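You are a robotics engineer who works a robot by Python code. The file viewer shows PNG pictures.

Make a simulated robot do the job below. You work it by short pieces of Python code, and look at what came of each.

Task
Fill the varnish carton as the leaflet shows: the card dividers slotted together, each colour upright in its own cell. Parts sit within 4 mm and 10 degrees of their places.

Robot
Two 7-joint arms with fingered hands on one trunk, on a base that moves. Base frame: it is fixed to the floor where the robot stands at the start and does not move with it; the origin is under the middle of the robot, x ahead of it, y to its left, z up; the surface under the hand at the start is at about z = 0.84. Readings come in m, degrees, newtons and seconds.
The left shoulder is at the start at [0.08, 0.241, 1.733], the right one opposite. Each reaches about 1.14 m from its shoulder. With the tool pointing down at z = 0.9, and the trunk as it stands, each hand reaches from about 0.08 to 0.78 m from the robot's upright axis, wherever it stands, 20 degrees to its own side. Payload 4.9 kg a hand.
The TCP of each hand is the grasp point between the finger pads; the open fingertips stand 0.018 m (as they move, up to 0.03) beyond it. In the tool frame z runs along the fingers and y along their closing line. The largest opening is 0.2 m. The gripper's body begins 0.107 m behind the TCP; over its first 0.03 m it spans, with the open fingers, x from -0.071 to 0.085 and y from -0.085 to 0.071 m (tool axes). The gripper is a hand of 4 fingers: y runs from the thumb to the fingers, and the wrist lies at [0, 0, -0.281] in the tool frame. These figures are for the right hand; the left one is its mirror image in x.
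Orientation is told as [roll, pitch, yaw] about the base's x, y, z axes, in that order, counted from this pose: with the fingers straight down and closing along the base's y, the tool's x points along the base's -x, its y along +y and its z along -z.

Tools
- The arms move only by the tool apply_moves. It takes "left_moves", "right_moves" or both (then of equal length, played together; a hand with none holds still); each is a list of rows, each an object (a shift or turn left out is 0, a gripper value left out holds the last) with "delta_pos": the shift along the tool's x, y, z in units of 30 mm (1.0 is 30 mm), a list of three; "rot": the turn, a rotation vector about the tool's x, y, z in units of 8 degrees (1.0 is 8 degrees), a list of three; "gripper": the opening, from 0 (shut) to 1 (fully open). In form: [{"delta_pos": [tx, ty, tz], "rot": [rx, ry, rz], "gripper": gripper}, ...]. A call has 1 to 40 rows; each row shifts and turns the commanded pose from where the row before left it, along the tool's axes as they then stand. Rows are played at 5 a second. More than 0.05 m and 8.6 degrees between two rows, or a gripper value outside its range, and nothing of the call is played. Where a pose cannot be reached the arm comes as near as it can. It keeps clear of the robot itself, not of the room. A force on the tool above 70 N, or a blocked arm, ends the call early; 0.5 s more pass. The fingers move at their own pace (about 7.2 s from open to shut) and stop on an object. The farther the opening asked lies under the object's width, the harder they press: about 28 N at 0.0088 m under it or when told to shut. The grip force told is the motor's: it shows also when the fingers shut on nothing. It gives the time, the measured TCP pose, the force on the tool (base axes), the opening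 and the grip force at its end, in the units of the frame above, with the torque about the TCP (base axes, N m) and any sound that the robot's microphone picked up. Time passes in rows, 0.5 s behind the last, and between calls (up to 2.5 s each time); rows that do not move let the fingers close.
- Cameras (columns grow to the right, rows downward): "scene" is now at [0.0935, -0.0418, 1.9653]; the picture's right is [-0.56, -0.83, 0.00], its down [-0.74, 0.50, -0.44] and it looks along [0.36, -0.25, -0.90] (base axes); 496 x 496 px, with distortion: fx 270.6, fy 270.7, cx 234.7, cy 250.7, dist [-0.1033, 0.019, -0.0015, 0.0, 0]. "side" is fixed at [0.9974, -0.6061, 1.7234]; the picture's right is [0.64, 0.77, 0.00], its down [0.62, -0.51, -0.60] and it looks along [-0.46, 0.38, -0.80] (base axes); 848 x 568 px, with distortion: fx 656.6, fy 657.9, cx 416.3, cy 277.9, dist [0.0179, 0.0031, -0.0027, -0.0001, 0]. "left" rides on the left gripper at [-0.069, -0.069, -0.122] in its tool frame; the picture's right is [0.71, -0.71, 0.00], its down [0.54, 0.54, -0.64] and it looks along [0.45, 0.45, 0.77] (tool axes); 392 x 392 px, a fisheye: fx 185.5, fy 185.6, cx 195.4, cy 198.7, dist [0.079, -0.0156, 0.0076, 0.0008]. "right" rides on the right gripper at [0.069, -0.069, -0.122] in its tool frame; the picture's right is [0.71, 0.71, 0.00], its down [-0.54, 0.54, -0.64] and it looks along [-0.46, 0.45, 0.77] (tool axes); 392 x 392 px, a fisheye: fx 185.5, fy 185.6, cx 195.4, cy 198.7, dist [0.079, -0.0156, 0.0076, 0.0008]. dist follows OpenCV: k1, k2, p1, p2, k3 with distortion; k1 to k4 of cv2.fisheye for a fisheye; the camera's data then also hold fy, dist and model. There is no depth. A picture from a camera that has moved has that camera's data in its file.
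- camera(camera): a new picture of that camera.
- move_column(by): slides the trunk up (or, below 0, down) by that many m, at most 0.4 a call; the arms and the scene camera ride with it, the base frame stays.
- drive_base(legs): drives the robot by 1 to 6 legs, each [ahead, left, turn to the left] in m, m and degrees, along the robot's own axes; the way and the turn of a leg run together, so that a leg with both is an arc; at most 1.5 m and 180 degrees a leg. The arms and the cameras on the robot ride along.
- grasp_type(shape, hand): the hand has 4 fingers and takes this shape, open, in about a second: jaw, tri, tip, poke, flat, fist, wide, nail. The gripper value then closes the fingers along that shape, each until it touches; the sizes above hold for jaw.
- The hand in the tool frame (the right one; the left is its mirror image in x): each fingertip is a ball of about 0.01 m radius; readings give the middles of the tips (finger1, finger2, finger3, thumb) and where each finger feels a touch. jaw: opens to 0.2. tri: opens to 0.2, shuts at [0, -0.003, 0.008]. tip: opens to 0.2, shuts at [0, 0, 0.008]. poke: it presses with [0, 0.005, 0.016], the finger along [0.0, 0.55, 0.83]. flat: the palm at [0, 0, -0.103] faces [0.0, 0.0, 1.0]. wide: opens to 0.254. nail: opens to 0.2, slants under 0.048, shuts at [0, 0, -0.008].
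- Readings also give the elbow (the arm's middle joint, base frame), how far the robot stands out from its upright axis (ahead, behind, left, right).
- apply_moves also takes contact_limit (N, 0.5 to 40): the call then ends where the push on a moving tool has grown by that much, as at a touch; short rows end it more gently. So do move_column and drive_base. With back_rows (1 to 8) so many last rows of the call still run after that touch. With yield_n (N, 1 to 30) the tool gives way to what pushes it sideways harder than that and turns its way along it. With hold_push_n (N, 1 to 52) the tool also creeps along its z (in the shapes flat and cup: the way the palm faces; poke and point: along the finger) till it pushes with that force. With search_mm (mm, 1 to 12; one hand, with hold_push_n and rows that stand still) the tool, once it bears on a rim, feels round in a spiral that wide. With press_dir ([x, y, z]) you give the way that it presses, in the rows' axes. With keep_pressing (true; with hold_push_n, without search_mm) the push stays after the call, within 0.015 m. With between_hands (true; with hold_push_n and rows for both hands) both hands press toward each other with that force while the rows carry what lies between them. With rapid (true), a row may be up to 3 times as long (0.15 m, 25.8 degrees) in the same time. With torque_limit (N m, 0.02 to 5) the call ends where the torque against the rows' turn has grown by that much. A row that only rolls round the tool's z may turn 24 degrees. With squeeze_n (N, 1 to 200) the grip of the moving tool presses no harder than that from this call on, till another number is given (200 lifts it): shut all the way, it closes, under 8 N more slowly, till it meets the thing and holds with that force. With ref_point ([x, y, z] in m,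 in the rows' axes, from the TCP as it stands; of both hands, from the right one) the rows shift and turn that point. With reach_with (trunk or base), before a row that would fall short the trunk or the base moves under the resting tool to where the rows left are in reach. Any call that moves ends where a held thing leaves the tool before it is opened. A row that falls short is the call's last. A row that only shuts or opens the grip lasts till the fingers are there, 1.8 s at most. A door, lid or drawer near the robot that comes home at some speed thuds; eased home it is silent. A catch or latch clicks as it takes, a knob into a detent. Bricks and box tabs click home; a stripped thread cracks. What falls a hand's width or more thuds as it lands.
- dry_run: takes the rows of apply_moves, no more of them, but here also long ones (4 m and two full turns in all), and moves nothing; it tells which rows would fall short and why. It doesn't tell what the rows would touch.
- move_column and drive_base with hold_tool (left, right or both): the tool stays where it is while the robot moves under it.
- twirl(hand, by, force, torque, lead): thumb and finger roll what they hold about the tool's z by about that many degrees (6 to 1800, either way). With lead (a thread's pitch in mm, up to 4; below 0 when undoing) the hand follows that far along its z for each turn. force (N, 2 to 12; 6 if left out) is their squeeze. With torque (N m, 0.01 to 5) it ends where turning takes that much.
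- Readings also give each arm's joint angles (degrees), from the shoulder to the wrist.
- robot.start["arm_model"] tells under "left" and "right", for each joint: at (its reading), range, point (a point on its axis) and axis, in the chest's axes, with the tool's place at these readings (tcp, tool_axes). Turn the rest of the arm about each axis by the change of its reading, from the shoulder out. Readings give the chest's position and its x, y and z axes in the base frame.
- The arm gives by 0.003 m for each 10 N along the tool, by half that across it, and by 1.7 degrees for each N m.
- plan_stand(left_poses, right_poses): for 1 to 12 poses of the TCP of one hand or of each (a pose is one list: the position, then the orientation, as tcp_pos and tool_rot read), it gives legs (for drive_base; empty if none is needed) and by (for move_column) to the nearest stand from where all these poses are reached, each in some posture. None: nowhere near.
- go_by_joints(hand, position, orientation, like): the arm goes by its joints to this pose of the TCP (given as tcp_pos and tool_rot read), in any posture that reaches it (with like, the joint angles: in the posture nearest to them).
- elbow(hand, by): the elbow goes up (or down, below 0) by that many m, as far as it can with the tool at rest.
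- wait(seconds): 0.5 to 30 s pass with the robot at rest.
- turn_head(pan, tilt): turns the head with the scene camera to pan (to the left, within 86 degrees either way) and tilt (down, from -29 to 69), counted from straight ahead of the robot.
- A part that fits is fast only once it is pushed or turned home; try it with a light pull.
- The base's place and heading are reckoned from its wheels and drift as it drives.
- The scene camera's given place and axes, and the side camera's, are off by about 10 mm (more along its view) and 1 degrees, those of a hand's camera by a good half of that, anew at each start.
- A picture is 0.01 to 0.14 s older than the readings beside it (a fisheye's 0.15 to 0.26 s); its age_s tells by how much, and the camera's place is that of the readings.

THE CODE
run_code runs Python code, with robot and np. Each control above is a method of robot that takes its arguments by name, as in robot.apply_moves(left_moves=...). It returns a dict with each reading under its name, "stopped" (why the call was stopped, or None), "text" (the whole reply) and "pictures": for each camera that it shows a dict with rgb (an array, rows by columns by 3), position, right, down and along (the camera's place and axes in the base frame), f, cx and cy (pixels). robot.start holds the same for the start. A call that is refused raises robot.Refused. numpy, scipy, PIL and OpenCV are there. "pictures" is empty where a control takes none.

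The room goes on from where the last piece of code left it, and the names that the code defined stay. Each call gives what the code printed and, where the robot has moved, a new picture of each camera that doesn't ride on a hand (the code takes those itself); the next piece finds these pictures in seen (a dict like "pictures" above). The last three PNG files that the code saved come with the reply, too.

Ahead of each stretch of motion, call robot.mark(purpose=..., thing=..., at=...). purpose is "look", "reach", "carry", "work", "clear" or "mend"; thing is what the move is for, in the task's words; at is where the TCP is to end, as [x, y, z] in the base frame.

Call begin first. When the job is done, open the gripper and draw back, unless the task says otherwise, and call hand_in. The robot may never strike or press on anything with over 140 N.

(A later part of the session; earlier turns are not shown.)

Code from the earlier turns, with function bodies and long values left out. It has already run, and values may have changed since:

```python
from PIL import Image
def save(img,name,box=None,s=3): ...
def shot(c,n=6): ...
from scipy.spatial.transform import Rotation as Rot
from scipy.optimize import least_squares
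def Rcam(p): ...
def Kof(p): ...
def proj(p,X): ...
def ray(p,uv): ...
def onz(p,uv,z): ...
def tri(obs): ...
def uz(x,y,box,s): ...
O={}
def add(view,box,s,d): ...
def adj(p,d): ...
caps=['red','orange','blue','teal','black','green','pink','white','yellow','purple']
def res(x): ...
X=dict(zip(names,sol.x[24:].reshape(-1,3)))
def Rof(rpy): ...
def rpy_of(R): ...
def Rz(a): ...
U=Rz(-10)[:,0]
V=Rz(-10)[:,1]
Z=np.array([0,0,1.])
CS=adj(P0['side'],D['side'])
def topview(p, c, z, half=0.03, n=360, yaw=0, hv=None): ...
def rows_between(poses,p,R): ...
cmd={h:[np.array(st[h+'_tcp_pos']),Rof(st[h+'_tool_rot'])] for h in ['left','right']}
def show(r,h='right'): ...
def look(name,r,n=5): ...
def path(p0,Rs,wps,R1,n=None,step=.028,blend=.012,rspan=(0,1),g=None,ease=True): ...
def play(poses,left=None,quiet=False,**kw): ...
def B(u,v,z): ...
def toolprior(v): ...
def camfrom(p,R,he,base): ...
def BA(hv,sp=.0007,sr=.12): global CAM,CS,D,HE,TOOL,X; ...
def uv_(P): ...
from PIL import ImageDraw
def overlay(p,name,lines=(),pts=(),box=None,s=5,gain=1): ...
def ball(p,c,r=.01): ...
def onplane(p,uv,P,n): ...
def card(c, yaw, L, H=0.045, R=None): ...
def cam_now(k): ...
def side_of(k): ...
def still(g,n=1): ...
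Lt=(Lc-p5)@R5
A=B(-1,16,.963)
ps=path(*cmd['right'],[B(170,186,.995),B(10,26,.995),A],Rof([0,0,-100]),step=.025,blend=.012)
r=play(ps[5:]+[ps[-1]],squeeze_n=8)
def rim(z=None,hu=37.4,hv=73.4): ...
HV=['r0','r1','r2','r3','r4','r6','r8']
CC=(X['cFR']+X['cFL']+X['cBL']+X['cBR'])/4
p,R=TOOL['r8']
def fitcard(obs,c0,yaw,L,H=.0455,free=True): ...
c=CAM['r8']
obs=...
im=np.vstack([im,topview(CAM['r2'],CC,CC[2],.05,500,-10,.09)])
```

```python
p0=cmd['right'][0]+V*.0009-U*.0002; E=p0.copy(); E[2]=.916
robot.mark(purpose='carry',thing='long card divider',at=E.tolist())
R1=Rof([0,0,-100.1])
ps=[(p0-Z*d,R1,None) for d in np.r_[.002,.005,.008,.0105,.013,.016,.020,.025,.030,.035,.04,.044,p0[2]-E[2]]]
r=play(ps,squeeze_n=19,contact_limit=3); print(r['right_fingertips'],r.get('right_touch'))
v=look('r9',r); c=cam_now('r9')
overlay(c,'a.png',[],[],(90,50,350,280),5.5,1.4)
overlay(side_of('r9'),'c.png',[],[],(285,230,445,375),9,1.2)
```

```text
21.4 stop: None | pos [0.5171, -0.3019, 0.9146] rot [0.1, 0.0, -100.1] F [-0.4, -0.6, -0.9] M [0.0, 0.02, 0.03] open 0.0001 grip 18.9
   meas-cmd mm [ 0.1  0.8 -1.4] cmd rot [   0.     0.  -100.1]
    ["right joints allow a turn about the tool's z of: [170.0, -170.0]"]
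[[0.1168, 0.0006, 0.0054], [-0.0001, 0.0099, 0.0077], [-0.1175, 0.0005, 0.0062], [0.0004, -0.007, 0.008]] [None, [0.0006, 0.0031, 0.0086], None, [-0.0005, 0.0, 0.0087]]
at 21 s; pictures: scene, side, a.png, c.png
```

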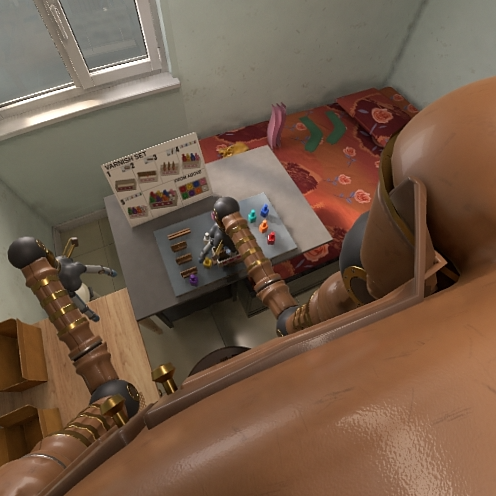

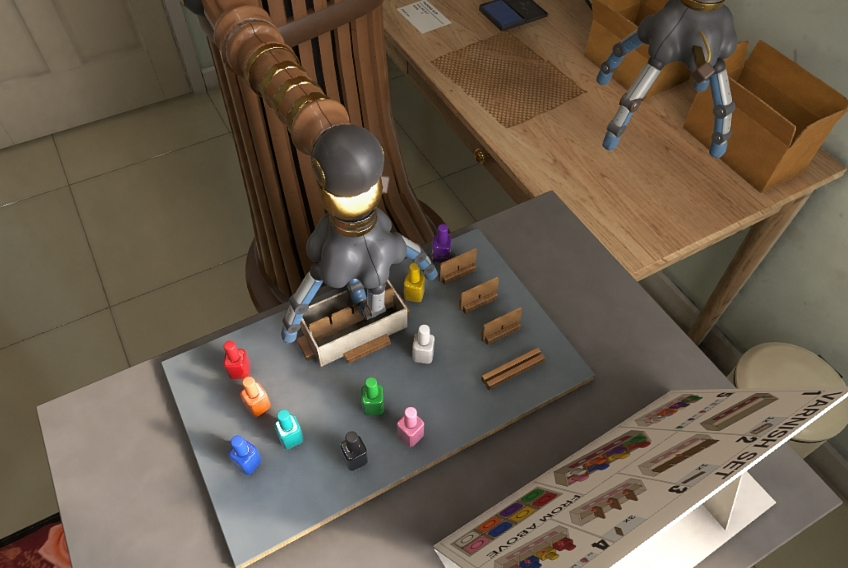

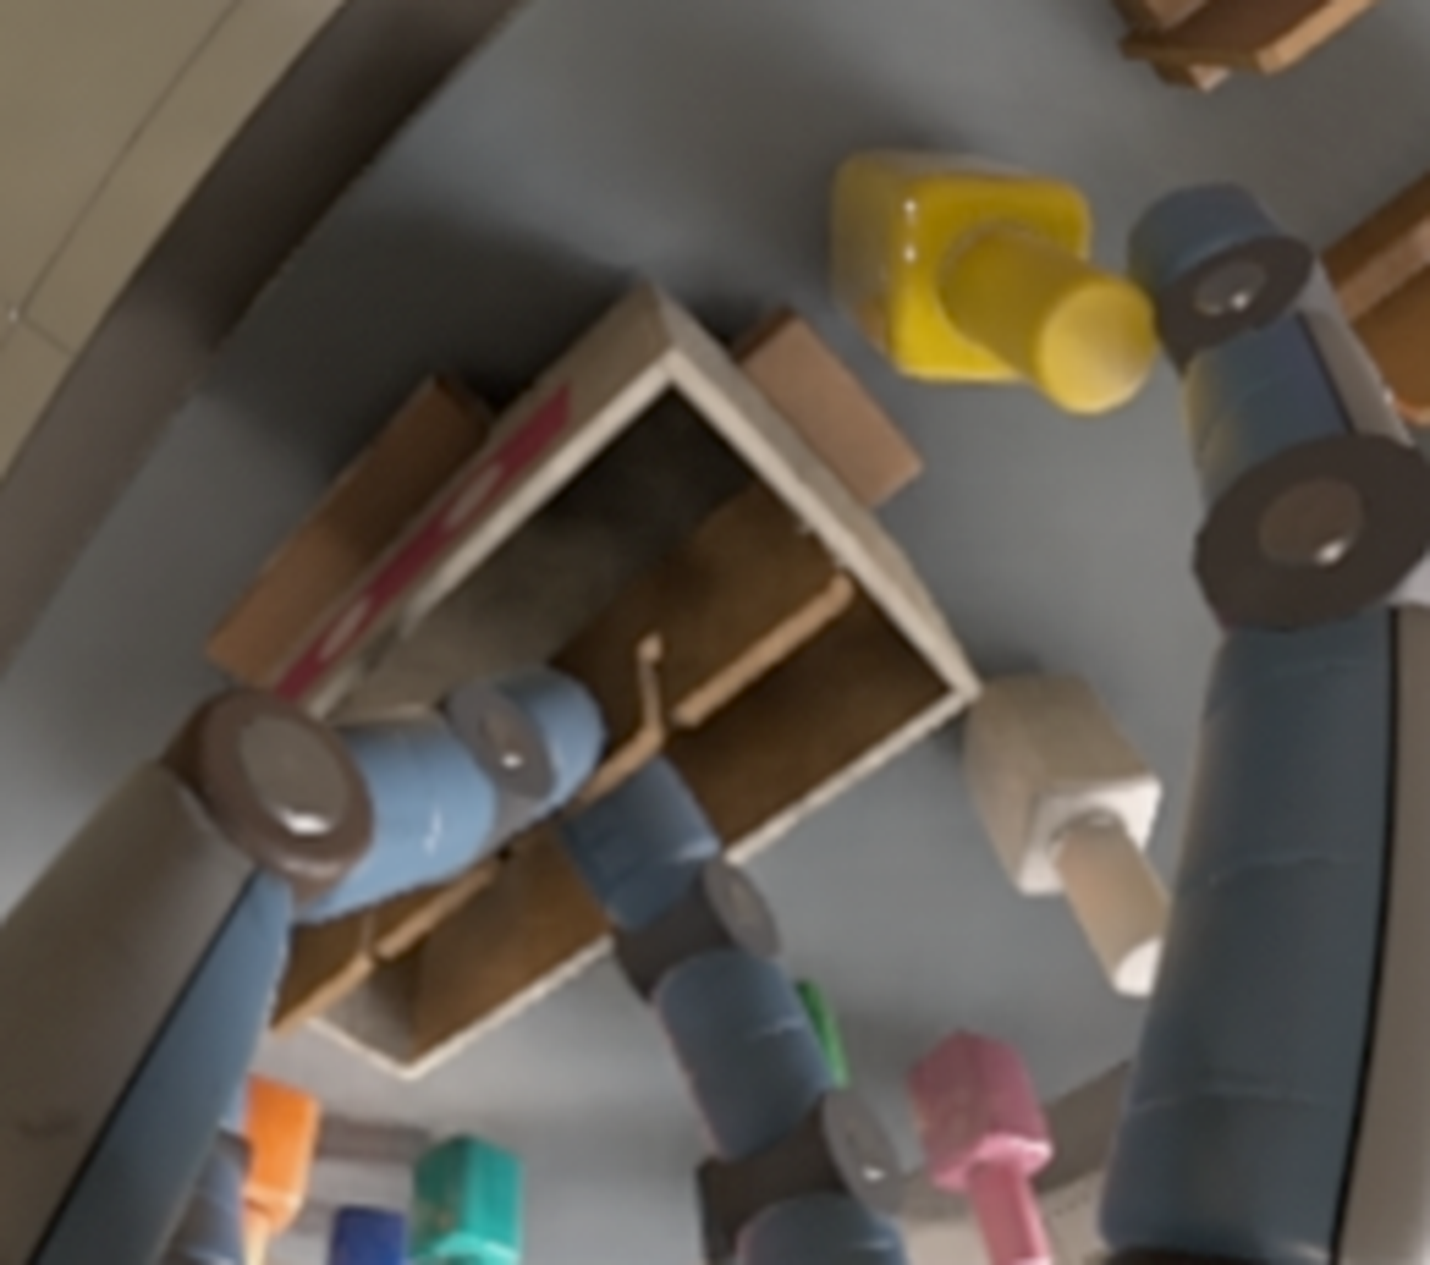

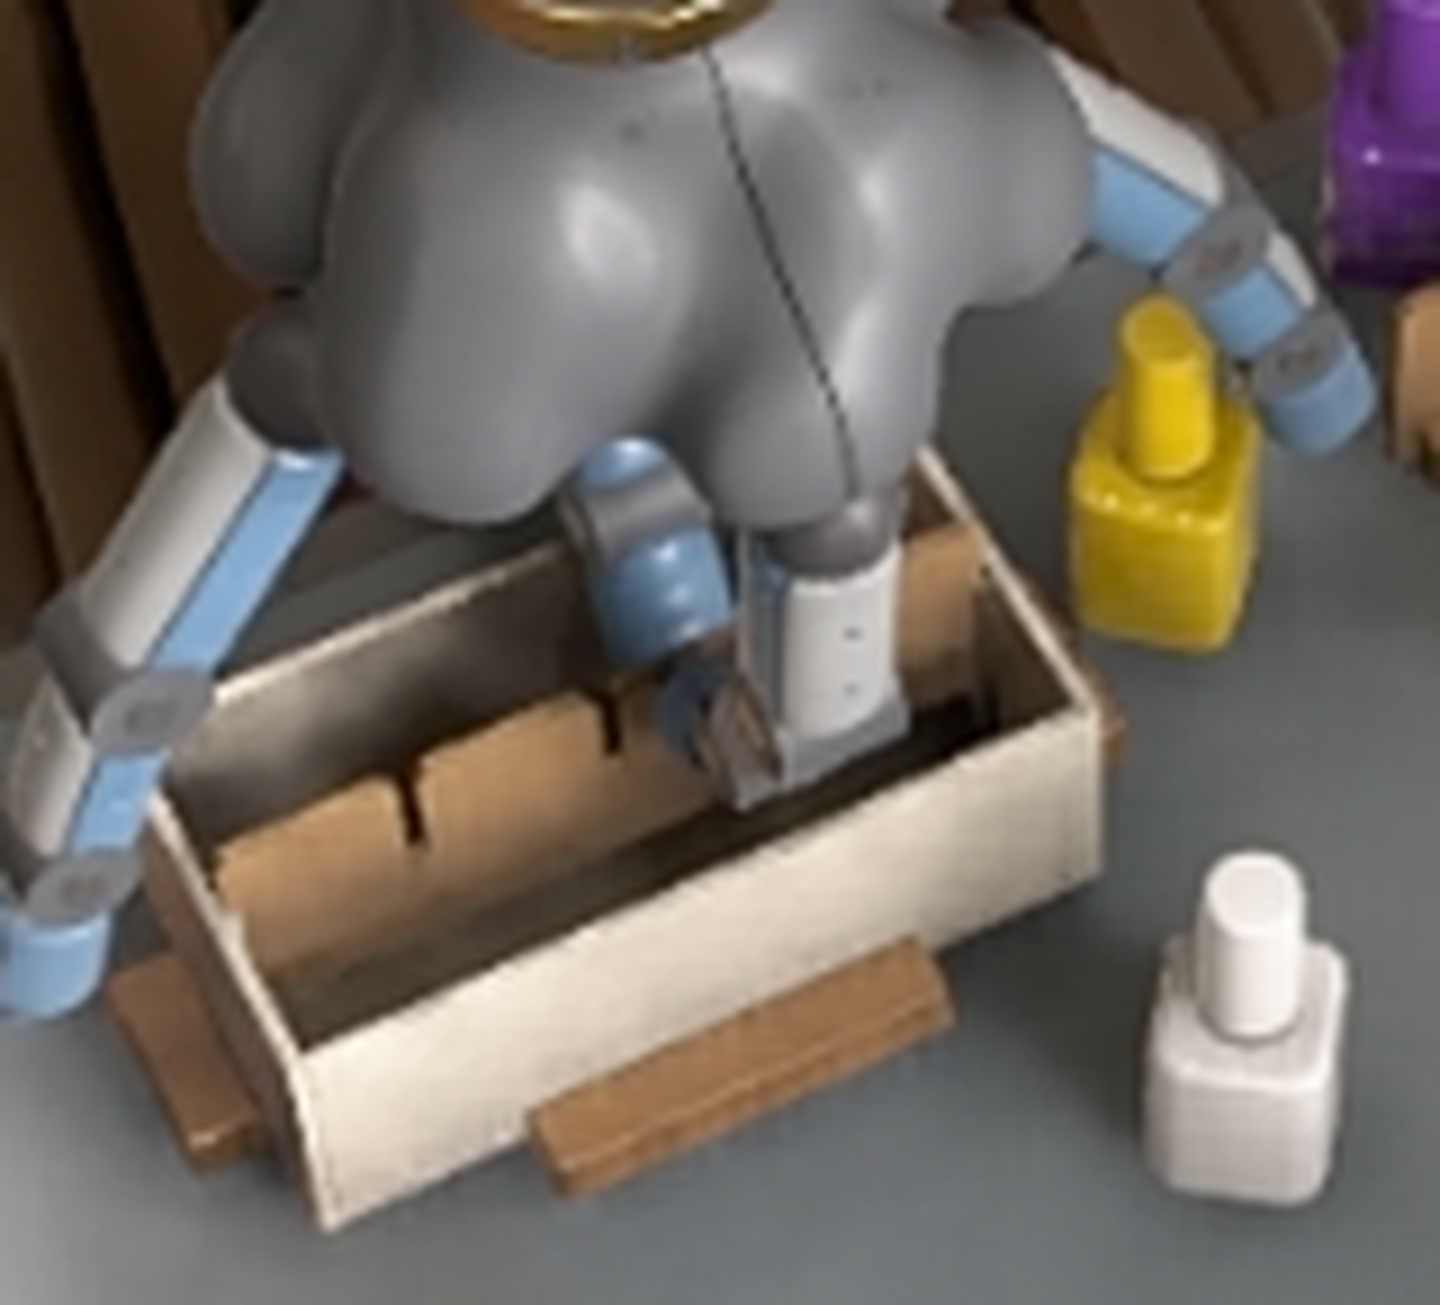

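```python
robot.mark(purpose='clear',thing='long card divider',at=(cmd['right'][0]+Z*.05).tolist())
r=play(still(.075,1)); print(r['right_fingertips'],r.get('right_touch'))
v=look('r10',r); c=cam_now('r10')
Lseat=card(B(0,0,.9035),-10,.139,.0453)
overlay(c,'a.png',[Lseat[:2]],[],(90,50,350,280),5.5,1.4)
overlay(side_of('r10'),'c.png',[Lseat[:2]],[],(285,230,445,375),9,1.2)
```

```text
22.9 stop: None | pos [0.517, -0.3019, 0.9149] rot [0.2, 0.0, -100.1] F [-0.6, 0.0, 0.0] M [0.01, 0.02, -0.03] open 0.0151 grip 0.1
   meas-cmd mm [-0.   0.8 -1.1] cmd rot [   0.     0.  -100.1]
    ["right joints allow a turn about the tool's z of: [170.0, -170.0]"]
[[0.1406, -0.0004, -0.009], [0.0003, 0.0173, 0.0083], [-0.1408, -0.0008, -0.0085], [0.0001, -0.0172, 0.0077]] None
at 23 s; pictures: scene, side, a.png, c.png
```

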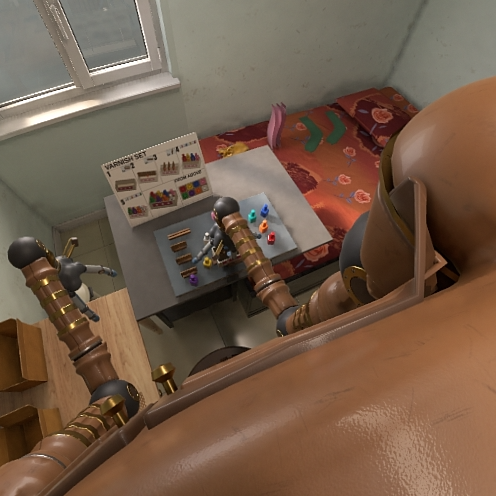

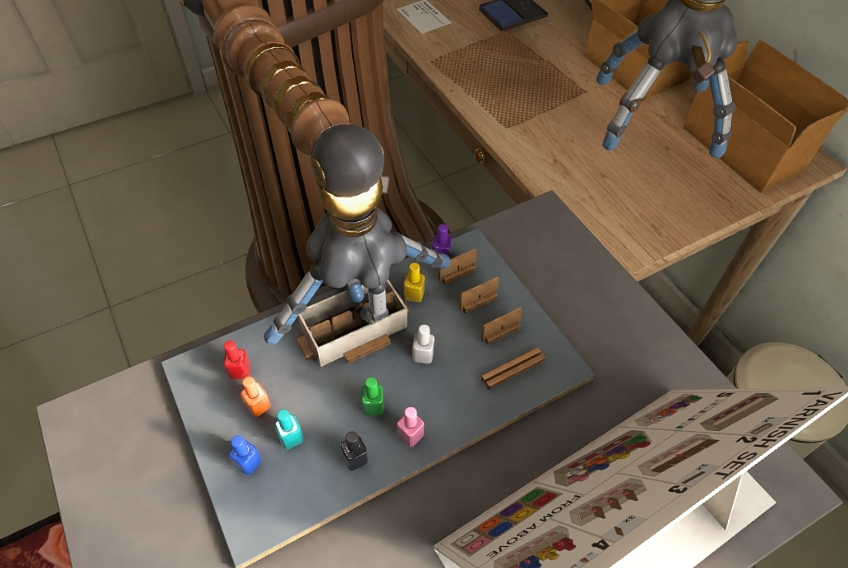

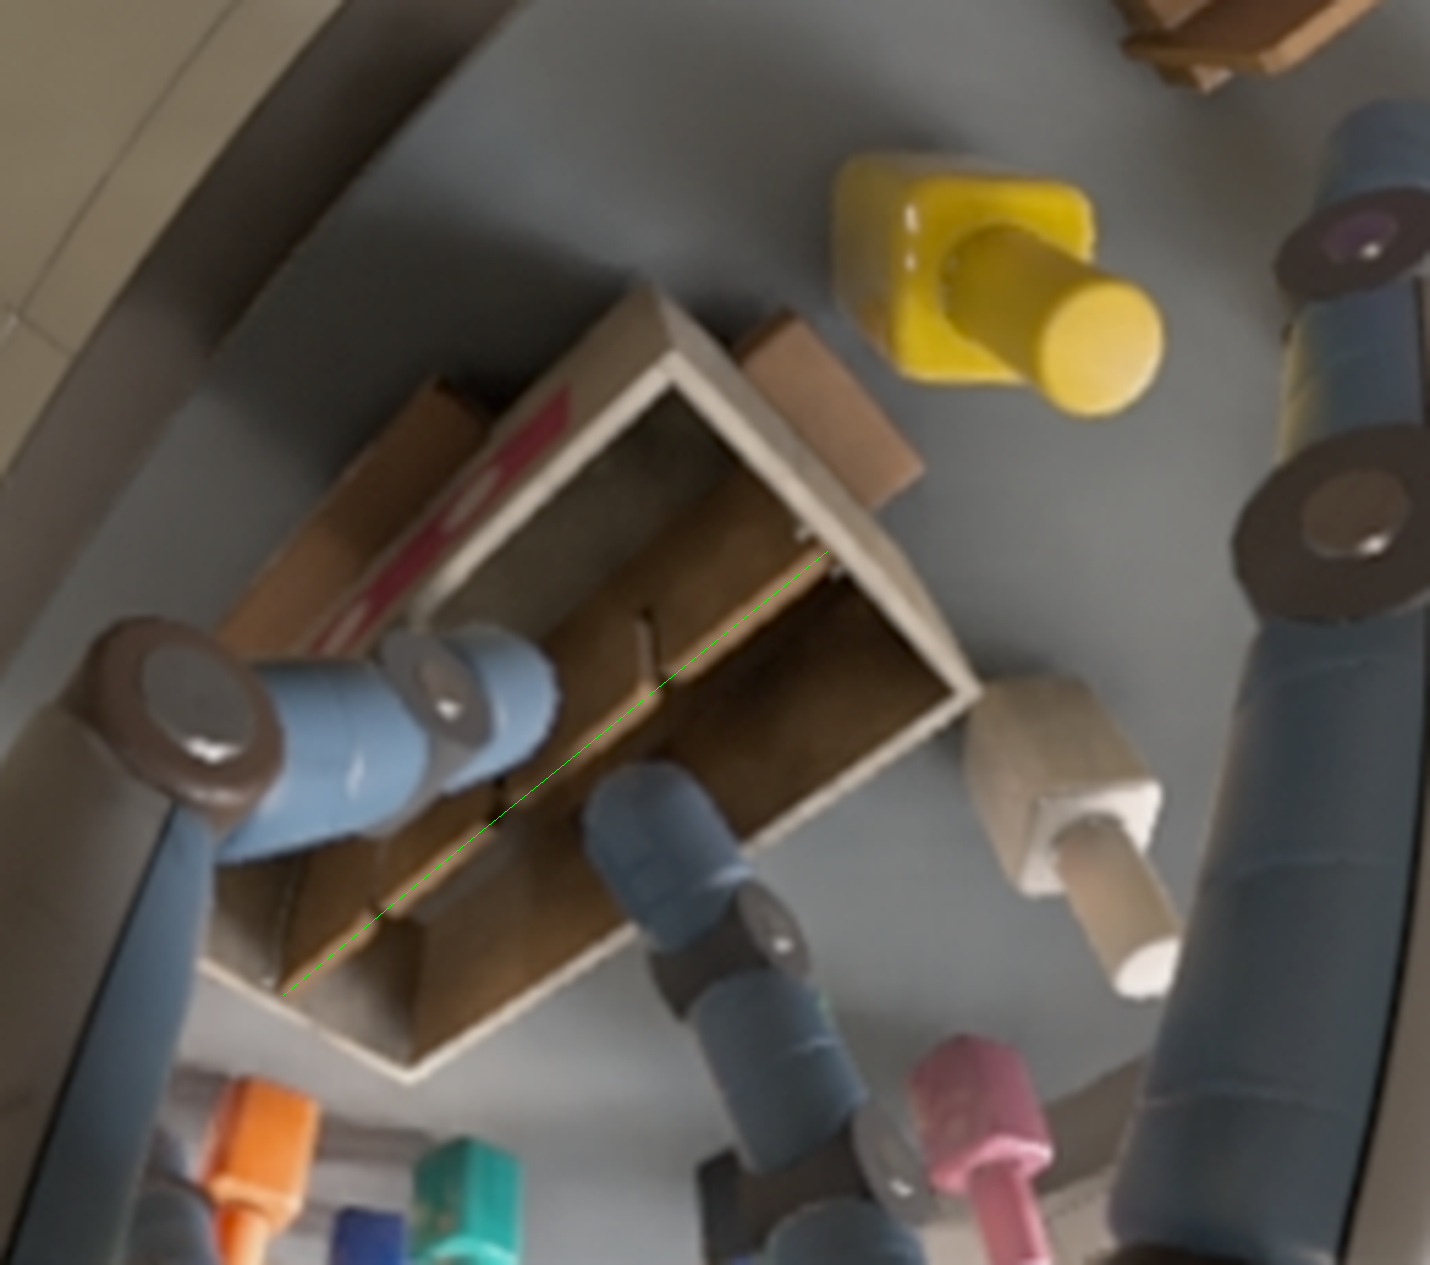

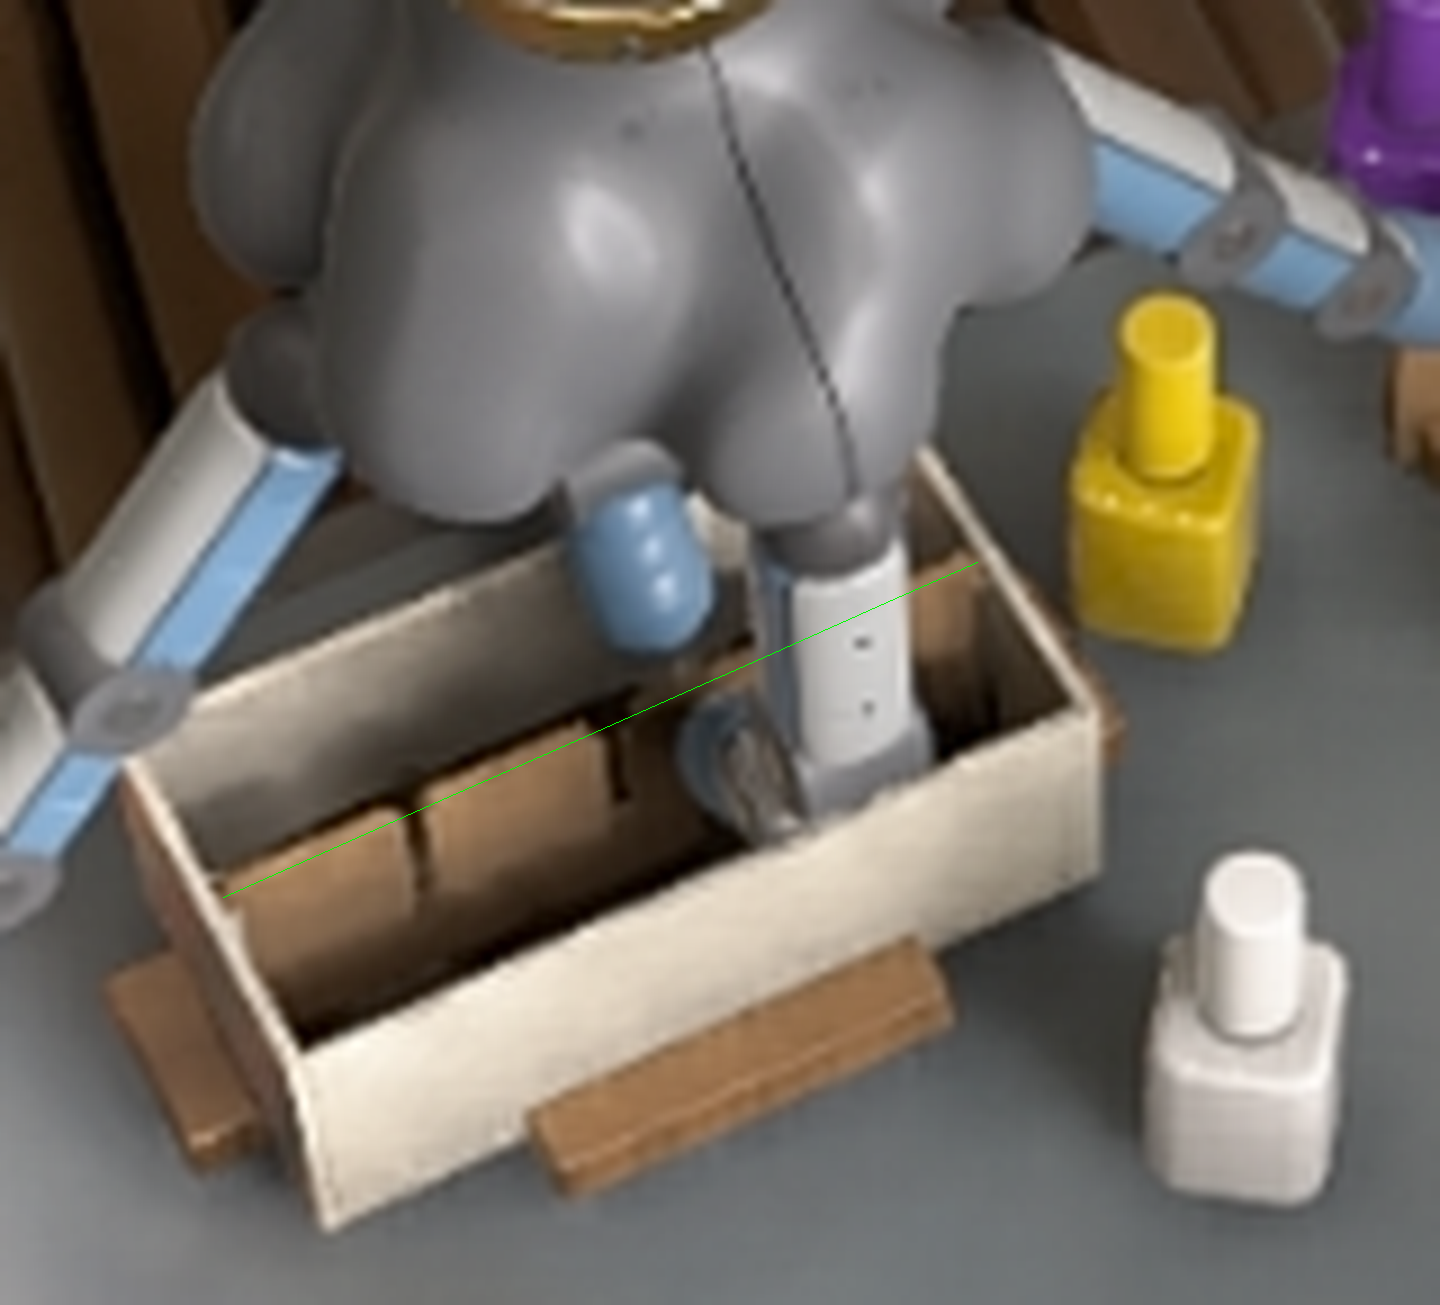

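```python
from scipy.ndimage import map_coordinates, spline_filter
from scipy.spatial import ConvexHull
from scipy.optimize import minimize
add('r10',(90,50),5.5,dict(cFL=(672,351),cBL=(986,692),cBR=(410,1085),yellow=(1103,348)))
add('r7',(0,0),3.5,dict(yellow=(197,368),white=(387,627),cFR=(80,635),cBR=(195,712),cBL=(285,511),cFL=(148,401),bBL=(1008,461),d1R=(301,221),d2R=(452,339),d3R=(600,463),d1L=(402,60),d2L=(567,193),d3L=(722,334)))
HV=['r0','r1','r2','r3','r4','r6','r7','r8','r10']
BA(HV)
CC=(X['cFR']+X['cFL']+X['cBL']+X['cBR'])/4; print(CC)
for k in X: print(k,uv_(X[k]),end='; ')
print()
ZB=X['bBL'][2]; ZT=X['yellow'][2]
SPL={}
def spl(k,cam):
    if k not in SPL: SPL[k]=[spline_filter(np.sqrt(cam['rgb'][...,i].astype(float)),3) for i in range(3)]
    return SPL[k]
def samp(sp,uv): return np.stack([map_coordinates(s,[uv[:,1],uv[:,0]],order=3,prefilter=False,mode='nearest') for s in sp],1)
SH=dict(a=.0145,rc=.004,h=.043,r=.008)
def rsq(a,rc):
    t=np.linspace(0,np.pi/2,5); q=np.c_[a-rc+rc*np.cos(t),a-rc+rc*np.sin(t)]
    return np.concatenate([q@Rz(90*i)[:2,:2].T for i in range(4)])
def bottle_pts(sh=SH):
    body=np.concatenate([np.c_[rsq(sh['a']-d,sh['rc']-d),np.full(20,z)] for d,z in [(.0008,0),(0,.001),(0,sh['h']-.0015),(.0015,sh['h'])]])
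    t=np.linspace(0,2*np.pi,24,endpoint=False); cap=np.concatenate([np.c_[sh['r']*np.cos(t),sh['r']*np.sin(t),np.full(24,z)] for z in [sh['h'],ZT-ZB]])
    return body,cap
def outline(uv,n):
    H=uv[ConvexHull(uv).vertices]; H=np.r_[H,H[:1]]; s=np.r_[0,np.cumsum(np.linalg.norm(np.diff(H,axis=0),axis=1))]
    t=(np.arange(n)+.5)/n*s[-1]; i=np.searchsorted(s,t)-1; d=(H[i+1]-H[i])/(s[i+1]-s[i])[:,None]
    return H[i]+d*(t-s[i])[:,None],np.c_[d[:,1],-d[:,0]],H
def inside(H,q):
    d=np.diff(H,axis=0); n=np.c_[d[:,1],-d[:,0]]; n/=np.linalg.norm(n,axis=1,keepdims=True)
    return (q@n.T-(H[:-1]*n).sum(1)).max(1)
def sil(cam,base,R,sh=SH):
    b,c=bottle_pts(sh); pb,nb,Hb=outline(proj(cam,base+b@R.T),120); pc,nc,Hc=outline(proj(cam,base+c@R.T),60)
    return np.r_[pb,pc],np.r_[nb,nc],np.r_[np.clip(inside(Hc,pb),0,1),np.clip(inside(Hb,pc),0,1)]
def bscore(views,base,R,sh=SH):
    tot=0
    for k,cam in views:
        q,n,w=sil(cam,base,R,sh); sp=spl(k,cam)
        tot+=(np.linalg.norm(samp(sp,q+.6*n)-samp(sp,q-.6*n),axis=1)*w).sum()/w.sum()
    return tot
BV=dict(red=['side','r0','r1','r2'],orange=['side','r0','r1','r2'],blue=['side','r0','r1','r2'],teal=['side','r0','r1','r2'],black=['side','r0','r1'],green=['side','r0','r1','r2'],pink=['side','r0','r1','r8','r10'],white=['side','left','r2','r6','r7','r8'],yellow=['side','left','r2','r7','r8','r10'],purple=['side','left','r2','r7'])
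BOT={}
def fitbottle(k,views,base0,yaws=np.arange(0,90,2.)):
    sc=[bscore(views,base0,Rz(y)) for y in yaws]; y0=yaws[np.argmax(sc)]
    s=minimize(lambda x:-bscore(views,base0+[x[0]/1e3,x[1]/1e3,0],Rz(y0+x[2]*3)),np.zeros(3),method='Nelder-Mead',options=dict(initial_simplex=np.r_[np.zeros((1,3)),np.eye(3)*.7],xatol=.03,fatol=1e-3))
    return base0+[s.x[0]/1e3,s.x[1]/1e3,0],y0+3*s.x[2],s.x
for it in range(2):
    for k in caps:
        vs=[(n,CAM[n]) for n in BV[k]]
        b,y,x=fitbottle(k,vs,np.r_[X[k][:2],ZB]); BOT[k]=(b,y)
        if it: print(k,uv_(b),'yaw',round(y,1),x[:2].round(2),[float(y//1+np.arange(-20,21)[np.argmax([bscore([w],b,Rz(y//1+d)) for d in range(-20,21)])]) for w in vs])
    if not it:
        ks=list(SH)
        s=minimize(lambda x:-sum(bscore([(n,CAM[n]) for n in BV[k]],BOT[k][0],Rz(BOT[k][1]),{a:SH[a]+d/1e3 for a,d in zip(ks,x)}) for k in ['yellow','red','orange','pink','white']),np.zeros(4),method='Nelder-Mead',options=dict(initial_simplex=np.r_[np.zeros((1,4)),np.eye(4)*.7],xatol=.05,fatol=1e-2))
        for a,d in zip(ks,s.x): SH[a]+=d/1e3
        print(SH)
def tile(cam,base,R,size=240):
    q,n,w=sil(cam,base,R); c=(q.min(0)+q.max(0))/2; h=int((q.max(0)-q.min(0)).max()/2+5); box=(int(c[0])-h,int(c[1])-h,int(c[0])+h,int(c[1])+h)
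    im=Image.fromarray(cam['rgb']).crop(box).resize((size,size),Image.LANCZOS); d=ImageDraw.Draw(im)
    for a in ((q[w>.5]-box[:2]+.5)*size/(2*h)-.5): d.point(tuple(a),fill=(0,255,255))
    return np.array(im)
Image.fromarray(np.hstack([np.vstack([tile(CAM[n],BOT[k][0],Rz(BOT[k][1]),200) for n in [BV[k][0]]+BV[k][-3:]]) for k in caps if k not in('black','teal')])).save('a.png')
```

```text
side rms 0.49 [('d1R', [-0.1, 1.3]), ('d1L', [-2.1, 0.4]), ('bBL', [0.6, -1.3])]
scene rms 0.22 []
left rms 0.26 []
r0 rms 0.35 [('purple', [0.1, 0.9]), ('d1L', [-0.2, -1.2]), ('dLR', [0.9, 0.9])]
r1 rms 0.37 [('cFR', [1.0, 0.1]), ('cBL', [-0.6, 0.8]), ('yellow', [-0.8, -0.3])]
r2 rms 0.31 []
r3 rms 0.45 [('cBL', [0.9, -0.3]), ('white', [1.5, -0.1])]
r4 rms 0.34 []
r6 rms 0.4 [('cBR', [0.1, 0.9]), ('cBLb', [0.2, -1.2])]
r7 rms 1.45 [('cBL', [2.4, -0.5]), ('d1R', [-0.3, 1.8]), ('d1L', [2.4, -0.7]), ('d2R', [-0.7, 1.0]), ('d2L', [3.4, -2.7]), ('d3R', [-1.8, 0.4]), ('d3L', [2.7, -2.2]), ('bBL', [-1.5, -0.1])]
r8 rms 0.41 [('orange', [-1.3, -0.3])]
r10 rms 0.3 []
HE [ 1.4 -0.  -1.2] [-0.06  0.18  0.34] sd [0.9 1.9 2. ] tool axes [ 1.5  0.4 -0.9]
side [10.5 -1.5  4.3] [-0.21 -0.05 -0.52]
r0 true-read [-0.4 -0.1  0.5] true-cam [-0.3 -0.3 -1.2] true-cmd  [0.1  0.08 0.01]
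r1 true-read [-0.1 -0.3  0.2] true-cam [0.6 0.1 0.4] true-cmd [-0.4 -0.4  0.8] [0.1  0.1  0.05]
r2 true-read [ 0.6 -0.  -1.5] true-cam [ 0.   1.1 -0.9] true-cmd [-1.2  1.7  2.4] [  0.01   0.03 -49.78]
r3 true-read [-0.7 -1.7 -0.3] true-cam [0.2 0.3 0.3] true-cmd [-1.4  0.4  0.3] [   0.15   -0.22 -100.12]
r4 true-read [ 0.5 -1.1  0.8] true-cam [-0.  -0.5 -0. ] true-cmd [ 0.7 -0.3  0. ] [  0.07  -0.09 -99.78]
r6 true-read [-0.9 -0.4 -0.1] true-cam [0.3 1.4 0.5] true-cmd [ 0.7  0.1 -0.1] [   0.18   -0.21 -100.16]
r7 true-read [1.4 2.4 0.3] true-cam [-0.3  3.   1.3] true-cmd [1.5 2.8 3.4] [   0.3     0.05 -100.08]
r8 true-read [-0.5 -0.7 -0.8] true-cam [-0.8  0.5  0.5] true-cmd [-0.3 -0.2  1.1] [   0.09   -0.06 -100.05]
r10 true-read [ 0.5 -0.6  0.6] true-cam [-0.2  0.1 -0.8] true-cmd [ 0.4  0.2 -0.5] [   0.2    -0.05 -100.09]
[ 0.51543503 -0.31972993  0.90583942]
cFR [-37.4 -73.4 905.8]; cFL [-37.   73.2 905.7]; cBL [ 37.2  73.2 906. ]; cBR [ 37.2 -73.  905.8]; purple [-57.7 190.  928.3]; yellow [-11.  112.5 928.4]; white [ 93.4  70.  928.4]; green [132.7 -34.3 928.4]; pink [196.5  -8.3 928.4]; d1R [-14.1 161.4 899.8]; d1L [-15.4 225.1 899.9]; d2R [ 51.  161.8 899.8]; d2L [ 50.6 227.6 899.9]; d3R [115.8 161.  899.8]; d3L [115.7 228.  899.7]; dLR [180.5 105.1 900.9]; dLL [181.  242.5 900.9]; bFL [-81.4 277.1 855.7]; bBL [245.3 277.5 855.7]; red [ -14.2 -181.   928.4]; orange [  52.7 -177.8  928.5]; teal [ 120.  -155.3  928.4]; blue [ 124.6 -219.5  928.4]; black [190.1 -90.8 928.4]; bFR [ -84.4 -278.   855.7]; bBR [ 242.3 -276.6  855.7]; cBLb [ 38.1  71.7 855.8]; 
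{'a': np.float64(0.014813205139879285), 'rc': np.float64(0.0066989985983270765), 'h': np.float64(0.03949011252203782), 'r': np.float64(0.008112259825706545)}
red [ -13.6 -181.6  855.7] yaw 54.9 [ 0.48 -0.7 ] [61.0, 54.0, 54.0, 50.0]
orange [  52.6 -178.1  855.7] yaw 0.2 [-0.16 -0.23] [-2.0, 4.0, 6.0, -1.0]
blue [ 125.4 -220.   855.7] yaw 16.0 [ 0.7  -0.66] [21.0, 13.0, 14.0, 17.0]
teal [ 120.4 -154.8  855.7] yaw 73.9 [0.49 0.43] [73.0, 83.0, 84.0, 80.0]
black [190.3 -91.2 855.7] yaw 77.8 [ 0.16 -0.46] [76.0, 87.0, 92.0]
green [133.  -34.5 855.7] yaw 54.8 [ 0.2  -0.24] [57.0, 52.0, 51.0, 54.0]
pink [197.2  -8.7 855.7] yaw 8.4 [ 0.58 -0.5 ] [7.0, 14.0, 16.0, 12.0, 12.0]
white [ 93.6  69.7 855.7] yaw 40.9 [ 0.11 -0.34] [43.0, 39.0, 41.0, 41.0, 40.0, 39.0]
yellow [-11.2 112.1 855.7] yaw 38.1 [-0.29 -0.36] [37.0, 36.0, 41.0, 41.0, 39.0, 38.0]
purple [-59.1 190.9 855.7] yaw 42.4 [-1.23  1.12] [42.0, 42.0, 40.0, 43.0]
at 23 s; pictures: a.png
```

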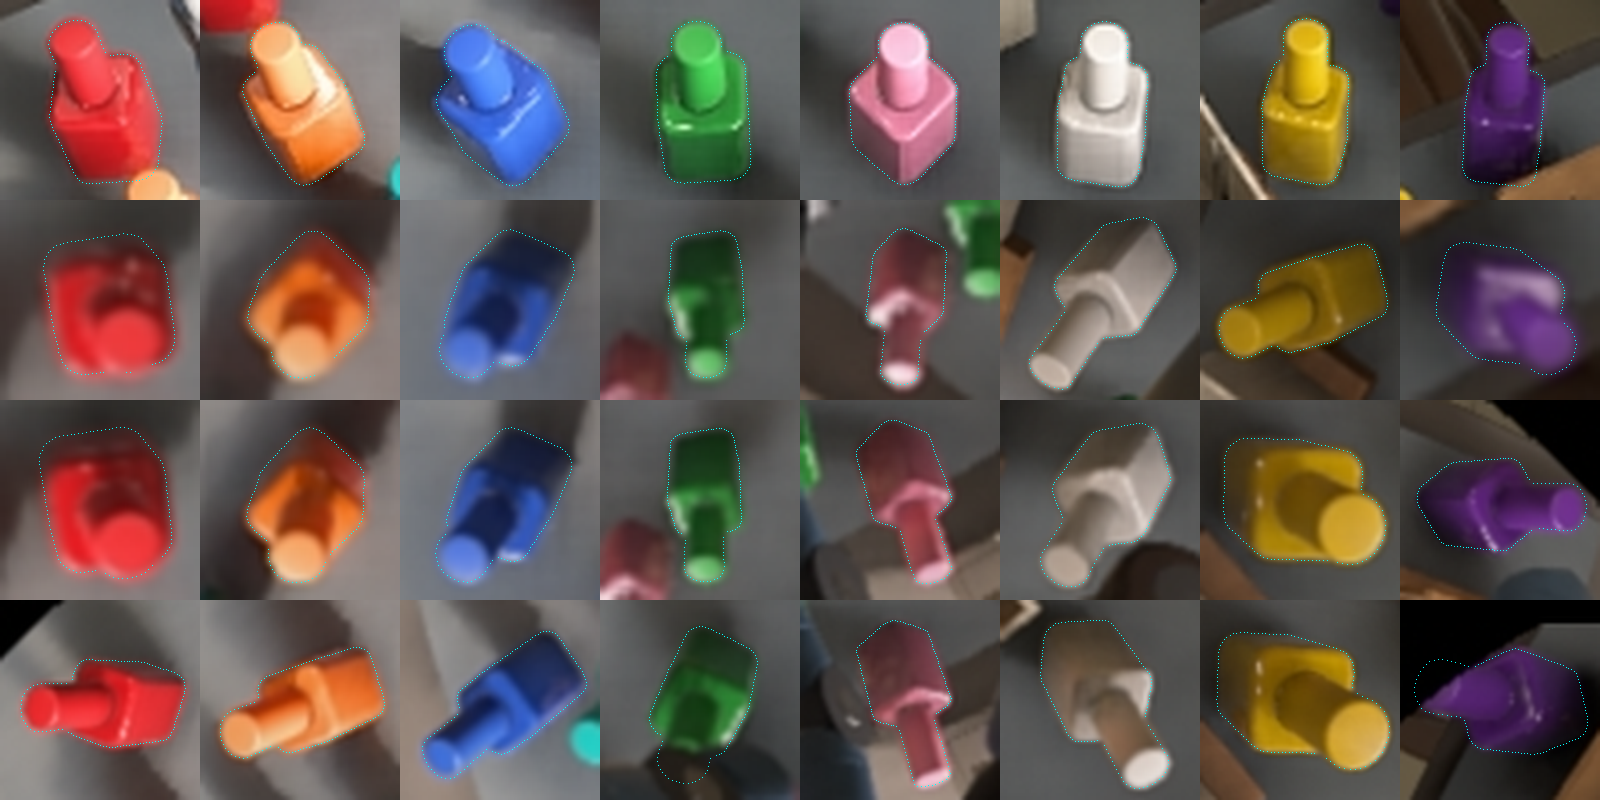

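```python
for k in O: O[k].pop('r7',None)
HV.remove('r7')
import io,contextlib
def quietly(f,*a,**k):
    with contextlib.redirect_stdout(io.StringIO()): return f(*a,**k)
BA(HV)
CC=(X['cFR']+X['cFL']+X['cBL']+X['cBR'])/4; print(CC); ZB=X['bBL'][2]; ZT=X['yellow'][2]
DV={i:(X[f'd{i}R']+X[f'd{i}L'])/2 for i in (1,2,3)}; print({i:uv_(DV[i]) for i in DV},ZB,ZT)
def chain(pts,d,rad=(10.5,11,12.5,13)):
    out=[]
    for i in range(3):
        for t in np.linspace(0,1,9):
            a=np.array(pts[i])*(1-t)+np.array(pts[i+1])*t
            out.append([a[0]*d[0],a[0]*d[1],a[1],rad[i]*(1-t)+rad[i+1]*t])
    return np.array(out)/1e3
IDLE=[[(146,-13.5),(129,-34),(101,-65),(58,-106)],[(134,-3),(119,-26),(95,-61),(58,-106)],[(122,4),(111,-21),(92,-59),(58,-106)],[(112,8),(107,-19.5),(93,-59),(58,-106)]]
def act(w): return [(w/2+10,8),(w/2+29,-13),(w*.375+52,-48),(58,-106)]
def hand_tip(w): return np.concatenate([chain(s,d) for s in IDLE for d in [(1,0),(-1,0)]]+[chain(act(w),d) for d in [(0,1),(0,-1)]]+[np.array([[.069,-.069,-.122,.03]])])
def hand_jaw(w): return np.concatenate([chain(act(w),d) for d in [(1,0),(-1,0),(0,1),(0,-1)]]+[np.array([[.069,-.069,-.122,.03]])])
def sdbox(P,c,yaw,h,rc=0):
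    q=np.abs((P-c)@Rz(yaw))-np.array(h); q[:,:2]+=rc
    d2=np.linalg.norm(np.maximum(q[:,:2],0),axis=1)+np.minimum(q[:,:2].max(1),0)-rc
    return np.hypot(np.maximum(d2,0),np.maximum(q[:,2],0))+np.minimum(np.maximum(d2,q[:,2]),0)
OB={}
def setbottle(k,b,y):
    OB[k]=(b+Z*.0205,y,(.0148,.0148,.0205),.005); OB[k+' cap']=(b+Z*.0365,0,(.0082,.0082,.0365),.0082)
for k in caps: setbottle(k,*BOT[k])
for i in DV: OB[f'D{i}']=(DV[i]-Z*.022,-10,(.0015,.034,.022),0)
OB['long']=(B(0,0,.881),-10,(.0015,.07,.0225),0)
for n,u,v,h in [('wallF',-36,0,(.0015,.073,.025)),('wallB',36,0,(.0015,.073,.025)),('wallL',0,72,(.037,.0015,.025)),('wallR',0,-72,(.037,.0015,.025))]: OB[n]=(B(u,v,CC[2]-.025),-10,h,0)
OB['board']=(B(81,0,ZB-.01),-10,(.164,.278,.01),0); OB['table']=(B(200,0,.83),-10,(.32,.5,.012),0)
def clear(H,p,R,skip=(),n=3):
    P=p+H[:,:3]@R.T
    d=sorted((round(float((sdbox(P,*o)-H[:,3]).min()*1e3),1),k) for k,o in OB.items() if k not in skip)
    return d[:n]
def Rt(yaw,t): return Rof([0,0,yaw])@Rot.from_euler('y',-t,degrees=True).as_matrix()
print(Rt(-100,15)[:,0])
for t in [0,8,12,15,18]:
  for o in [-17,17]:
    print('tilt',t,'o',o)
    for i in DV:
        R=Rt(-100,t); pin=DV[i]+V*o/1e3-Z*.006
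        print('   pick',i,clear(hand_tip(14),pin-R[:,2]*.008,R,[f'D{i}'],2),end=' | ')
        R=Rt(-10,t); pin=B(-o,(2-i)*35.5,.9025-.006+.008)
        print('place v',(2-i)*35.5,clear(hand_tip(12),pin-R[:,2]*.008,R,[],2))
```

```text
side rms 0.39 [('d1R', [-0.3, 1.4]), ('bBL', [0.4, -1.3])]
scene rms 0.22 []
left rms 0.25 []
r0 rms 0.3 [('purple', [0.1, 0.9]), ('dLR', [0.9, 0.9])]
r1 rms 0.37 [('cFR', [1.0, 0.0])]
r2 rms 0.29 []
r3 rms 0.44 [('cBL', [1.0, -0.4]), ('white', [1.4, -0.0])]
r4 rms 0.27 []
r6 rms 0.43 [('cBR', [0.1, 0.8]), ('cBLb', [0.2, -1.2])]
r8 rms 0.4 [('orange', [-1.3, -0.3])]
r10 rms 0.25 []
HE [ 1.2 -0.5 -1. ] [-0.11  0.22  0.32] sd [0.9 1.9 2. ] tool axes [ 1.6  0.1 -0.5]
side [ 9.8 -1.3  3.7] [-0.19 -0.   -0.55]
r0 true-read [-0.5 -0.2  0.5] true-cam [-0.3 -0.4 -1.1] true-cmd  [ 0.1   0.08 -0.  ]
r1 true-read [-0.  -0.3  0.3] true-cam [0.6 0.  0.4] true-cmd [-0.3 -0.4  0.9] [0.09 0.1  0.05]
r2 true-read [ 0.6  0.1 -1.3] true-cam [ 0.1  1.3 -0.6] true-cmd [-1.1  1.9  2.7] [ -0.02   0.04 -49.79]
r3 true-read [-0.6 -1.3 -0.1] true-cam [0.3 0.7 0.4] true-cmd [-1.2  0.8  0.5] [   0.12   -0.23 -100.12]
r4 true-read [ 0.7 -0.7  0.8] true-cam [ 0.1 -0.1 -0. ] true-cmd [0.9 0.1 0. ] [  0.07  -0.11 -99.86]
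r6 true-read [-0.8 -0.1  0. ] true-cam [0.4 1.6 0.6] true-cmd [0.8 0.4 0. ] [   0.17   -0.21 -100.16]
r8 true-read [-0.6 -0.6 -0.7] true-cam [-0.8  0.6  0.6] true-cmd [-0.3 -0.1  1.2] [   0.09   -0.03 -100.05]
r10 true-read [ 0.6 -0.5  0.6] true-cam [-0.1  0.2 -0.8] true-cmd [ 0.5  0.3 -0.5] [   0.2    -0.05 -100.09]
[ 0.51540564 -0.31961969  0.90542831]
{1: array([-14.3, 194.8, 899.5]), 2: array([ 50.7, 194.8, 899.5]), 3: array([115.7, 194.7, 899.4])} 0.8553782759918579 0.9282295820996186
[ 0.16773126  0.95125124 -0.25881905]
tilt 0 o -17
   pick 1 [(-7.9, 'wallL'), (-6.8, 'purple cap')] | place v 35.5 [(2.7, 'wallL'), (5.0, 'long')]
   pick 2 [(2.5, 'wallB'), (3.3, 'wallL')] | place v 0.0 [(5.0, 'long'), (7.0, 'wallB')]
   pick 3 [(-6.0, 'white'), (2.7, 'white cap')] | place v -35.5 [(-17.9, 'green cap'), (-2.7, 'green')]
tilt 0 o 17
   pick 1 [(-13.7, 'yellow'), (-13.2, 'yellow cap')] | place v 35.5 [(2.7, 'wallL'), (5.0, 'long')]
   pick 2 [(3.6, 'wallB'), (3.9, 'wallL')] | place v 0.0 [(5.0, 'long'), (7.0, 'wallF')]
   pick 3 [(-0.9, 'white'), (3.3, 'white cap')] | place v -35.5 [(-13.2, 'green cap'), (2.7, 'wallR')]
tilt 8 o -17
   pick 1 [(-11.5, 'purple cap'), (-5.4, 'wallL')] | place v 35.5 [(2.7, 'wallL'), (5.0, 'long')]
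   pick 2 [(3.2, 'wallB'), (4.2, 'wallL')] | place v 0.0 [(5.0, 'long'), (7.0, 'wallB')]
   pick 3 [(2.5, 'white'), (3.2, 'white cap')] | place v -35.5 [(-13.8, 'green cap'), (2.7, 'wallR')]
tilt 8 o 17
   pick 1 [(-12.6, 'yellow cap'), (1.9, 'yellow')] | place v 35.5 [(2.7, 'wallL'), (5.0, 'long')]
   pick 2 [(12.8, 'wallB'), (13.0, 'wallL')] | place v 0.0 [(5.0, 'long'), (6.7, 'wallF')]
   pick 3 [(4.8, 'white cap'), (13.4, 'white')] | place v -35.5 [(1.5, 'green cap'), (2.7, 'wallR')]
tilt 12 o -17
   pick 1 [(-13.4, 'purple cap'), (-1.4, 'purple')] | place v 35.5 [(2.6, 'wallL'), (4.8, 'long')]
   pick 2 [(6.9, 'wallB'), (7.1, 'board')] | place v 0.0 [(4.8, 'long'), (7.0, 'wallB')]
   pick 3 [(3.3, 'white cap'), (6.9, 'board')] | place v -35.5 [(-11.4, 'green cap'), (2.6, 'wallR')]
tilt 12 o 17
   pick 1 [(-12.4, 'yellow cap'), (5.6, 'purple')] | place v 35.5 [(2.6, 'wallL'), (5.0, 'long')]
   pick 2 [(17.7, 'table'), (19.2, 'wallL')] | place v 0.0 [(5.0, 'long'), (6.3, 'wallF')]
   pick 3 [(7.4, 'white cap'), (17.6, 'table')] | place v -35.5 [(2.6, 'wallR'), (5.0, 'long')]
tilt 15 o -17
   pick 1 [(-13.8, 'purple cap'), (-1.7, 'purple')] | place v 35.5 [(2.5, 'wallL'), (4.7, 'long')]
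   pick 2 [(1.7, 'board'), (11.1, 'wallB')] | place v 0.0 [(4.7, 'long'), (7.0, 'wallB')]
   pick 3 [(1.5, 'board'), (3.4, 'white cap')] | place v -35.5 [(-5.7, 'green cap'), (2.5, 'wallR')]
tilt 15 o 17
   pick 1 [(-11.3, 'yellow cap'), (5.9, 'purple')] | place v 35.5 [(2.5, 'wallL'), (5.0, 'long')]
   pick 2 [(12.0, 'table'), (19.9, 'D1')] | place v 0.0 [(5.0, 'long'), (6.0, 'wallF')]
   pick 3 [(10.8, 'white cap'), (11.9, 'table')] | place v -35.5 [(2.5, 'wallR'), (5.0, 'long')]
tilt 18 o -17
   pick 1 [(-14.5, 'purple cap'), (-3.2, 'board')] | place v 35.5 [(2.4, 'wallL'), (4.5, 'long')]
   pick 2 [(-3.3, 'board'), (6.4, 'table')] | place v 0.0 [(4.5, 'long'), (5.4, 'board')]
   pick 3 [(-3.4, 'board'), (3.5, 'white cap')] | place v -35.5 [(0.0, 'green cap'), (2.4, 'wallR')]
tilt 18 o 17
   pick 1 [(-11.1, 'yellow cap'), (6.2, 'purple')] | place v 35.5 [(2.4, 'wallL'), (5.0, 'long')]
   pick 2 [(6.4, 'table'), (19.6, 'D1')] | place v 0.0 [(5.0, 'long'), (5.7, 'wallF')]
   pick 3 [(6.3, 'table'), (15.7, 'white cap')] | place v -35.5 [(2.4, 'wallR'), (5.0, 'long')]
at 23 s; pictures: none, as the robot has not moved
```

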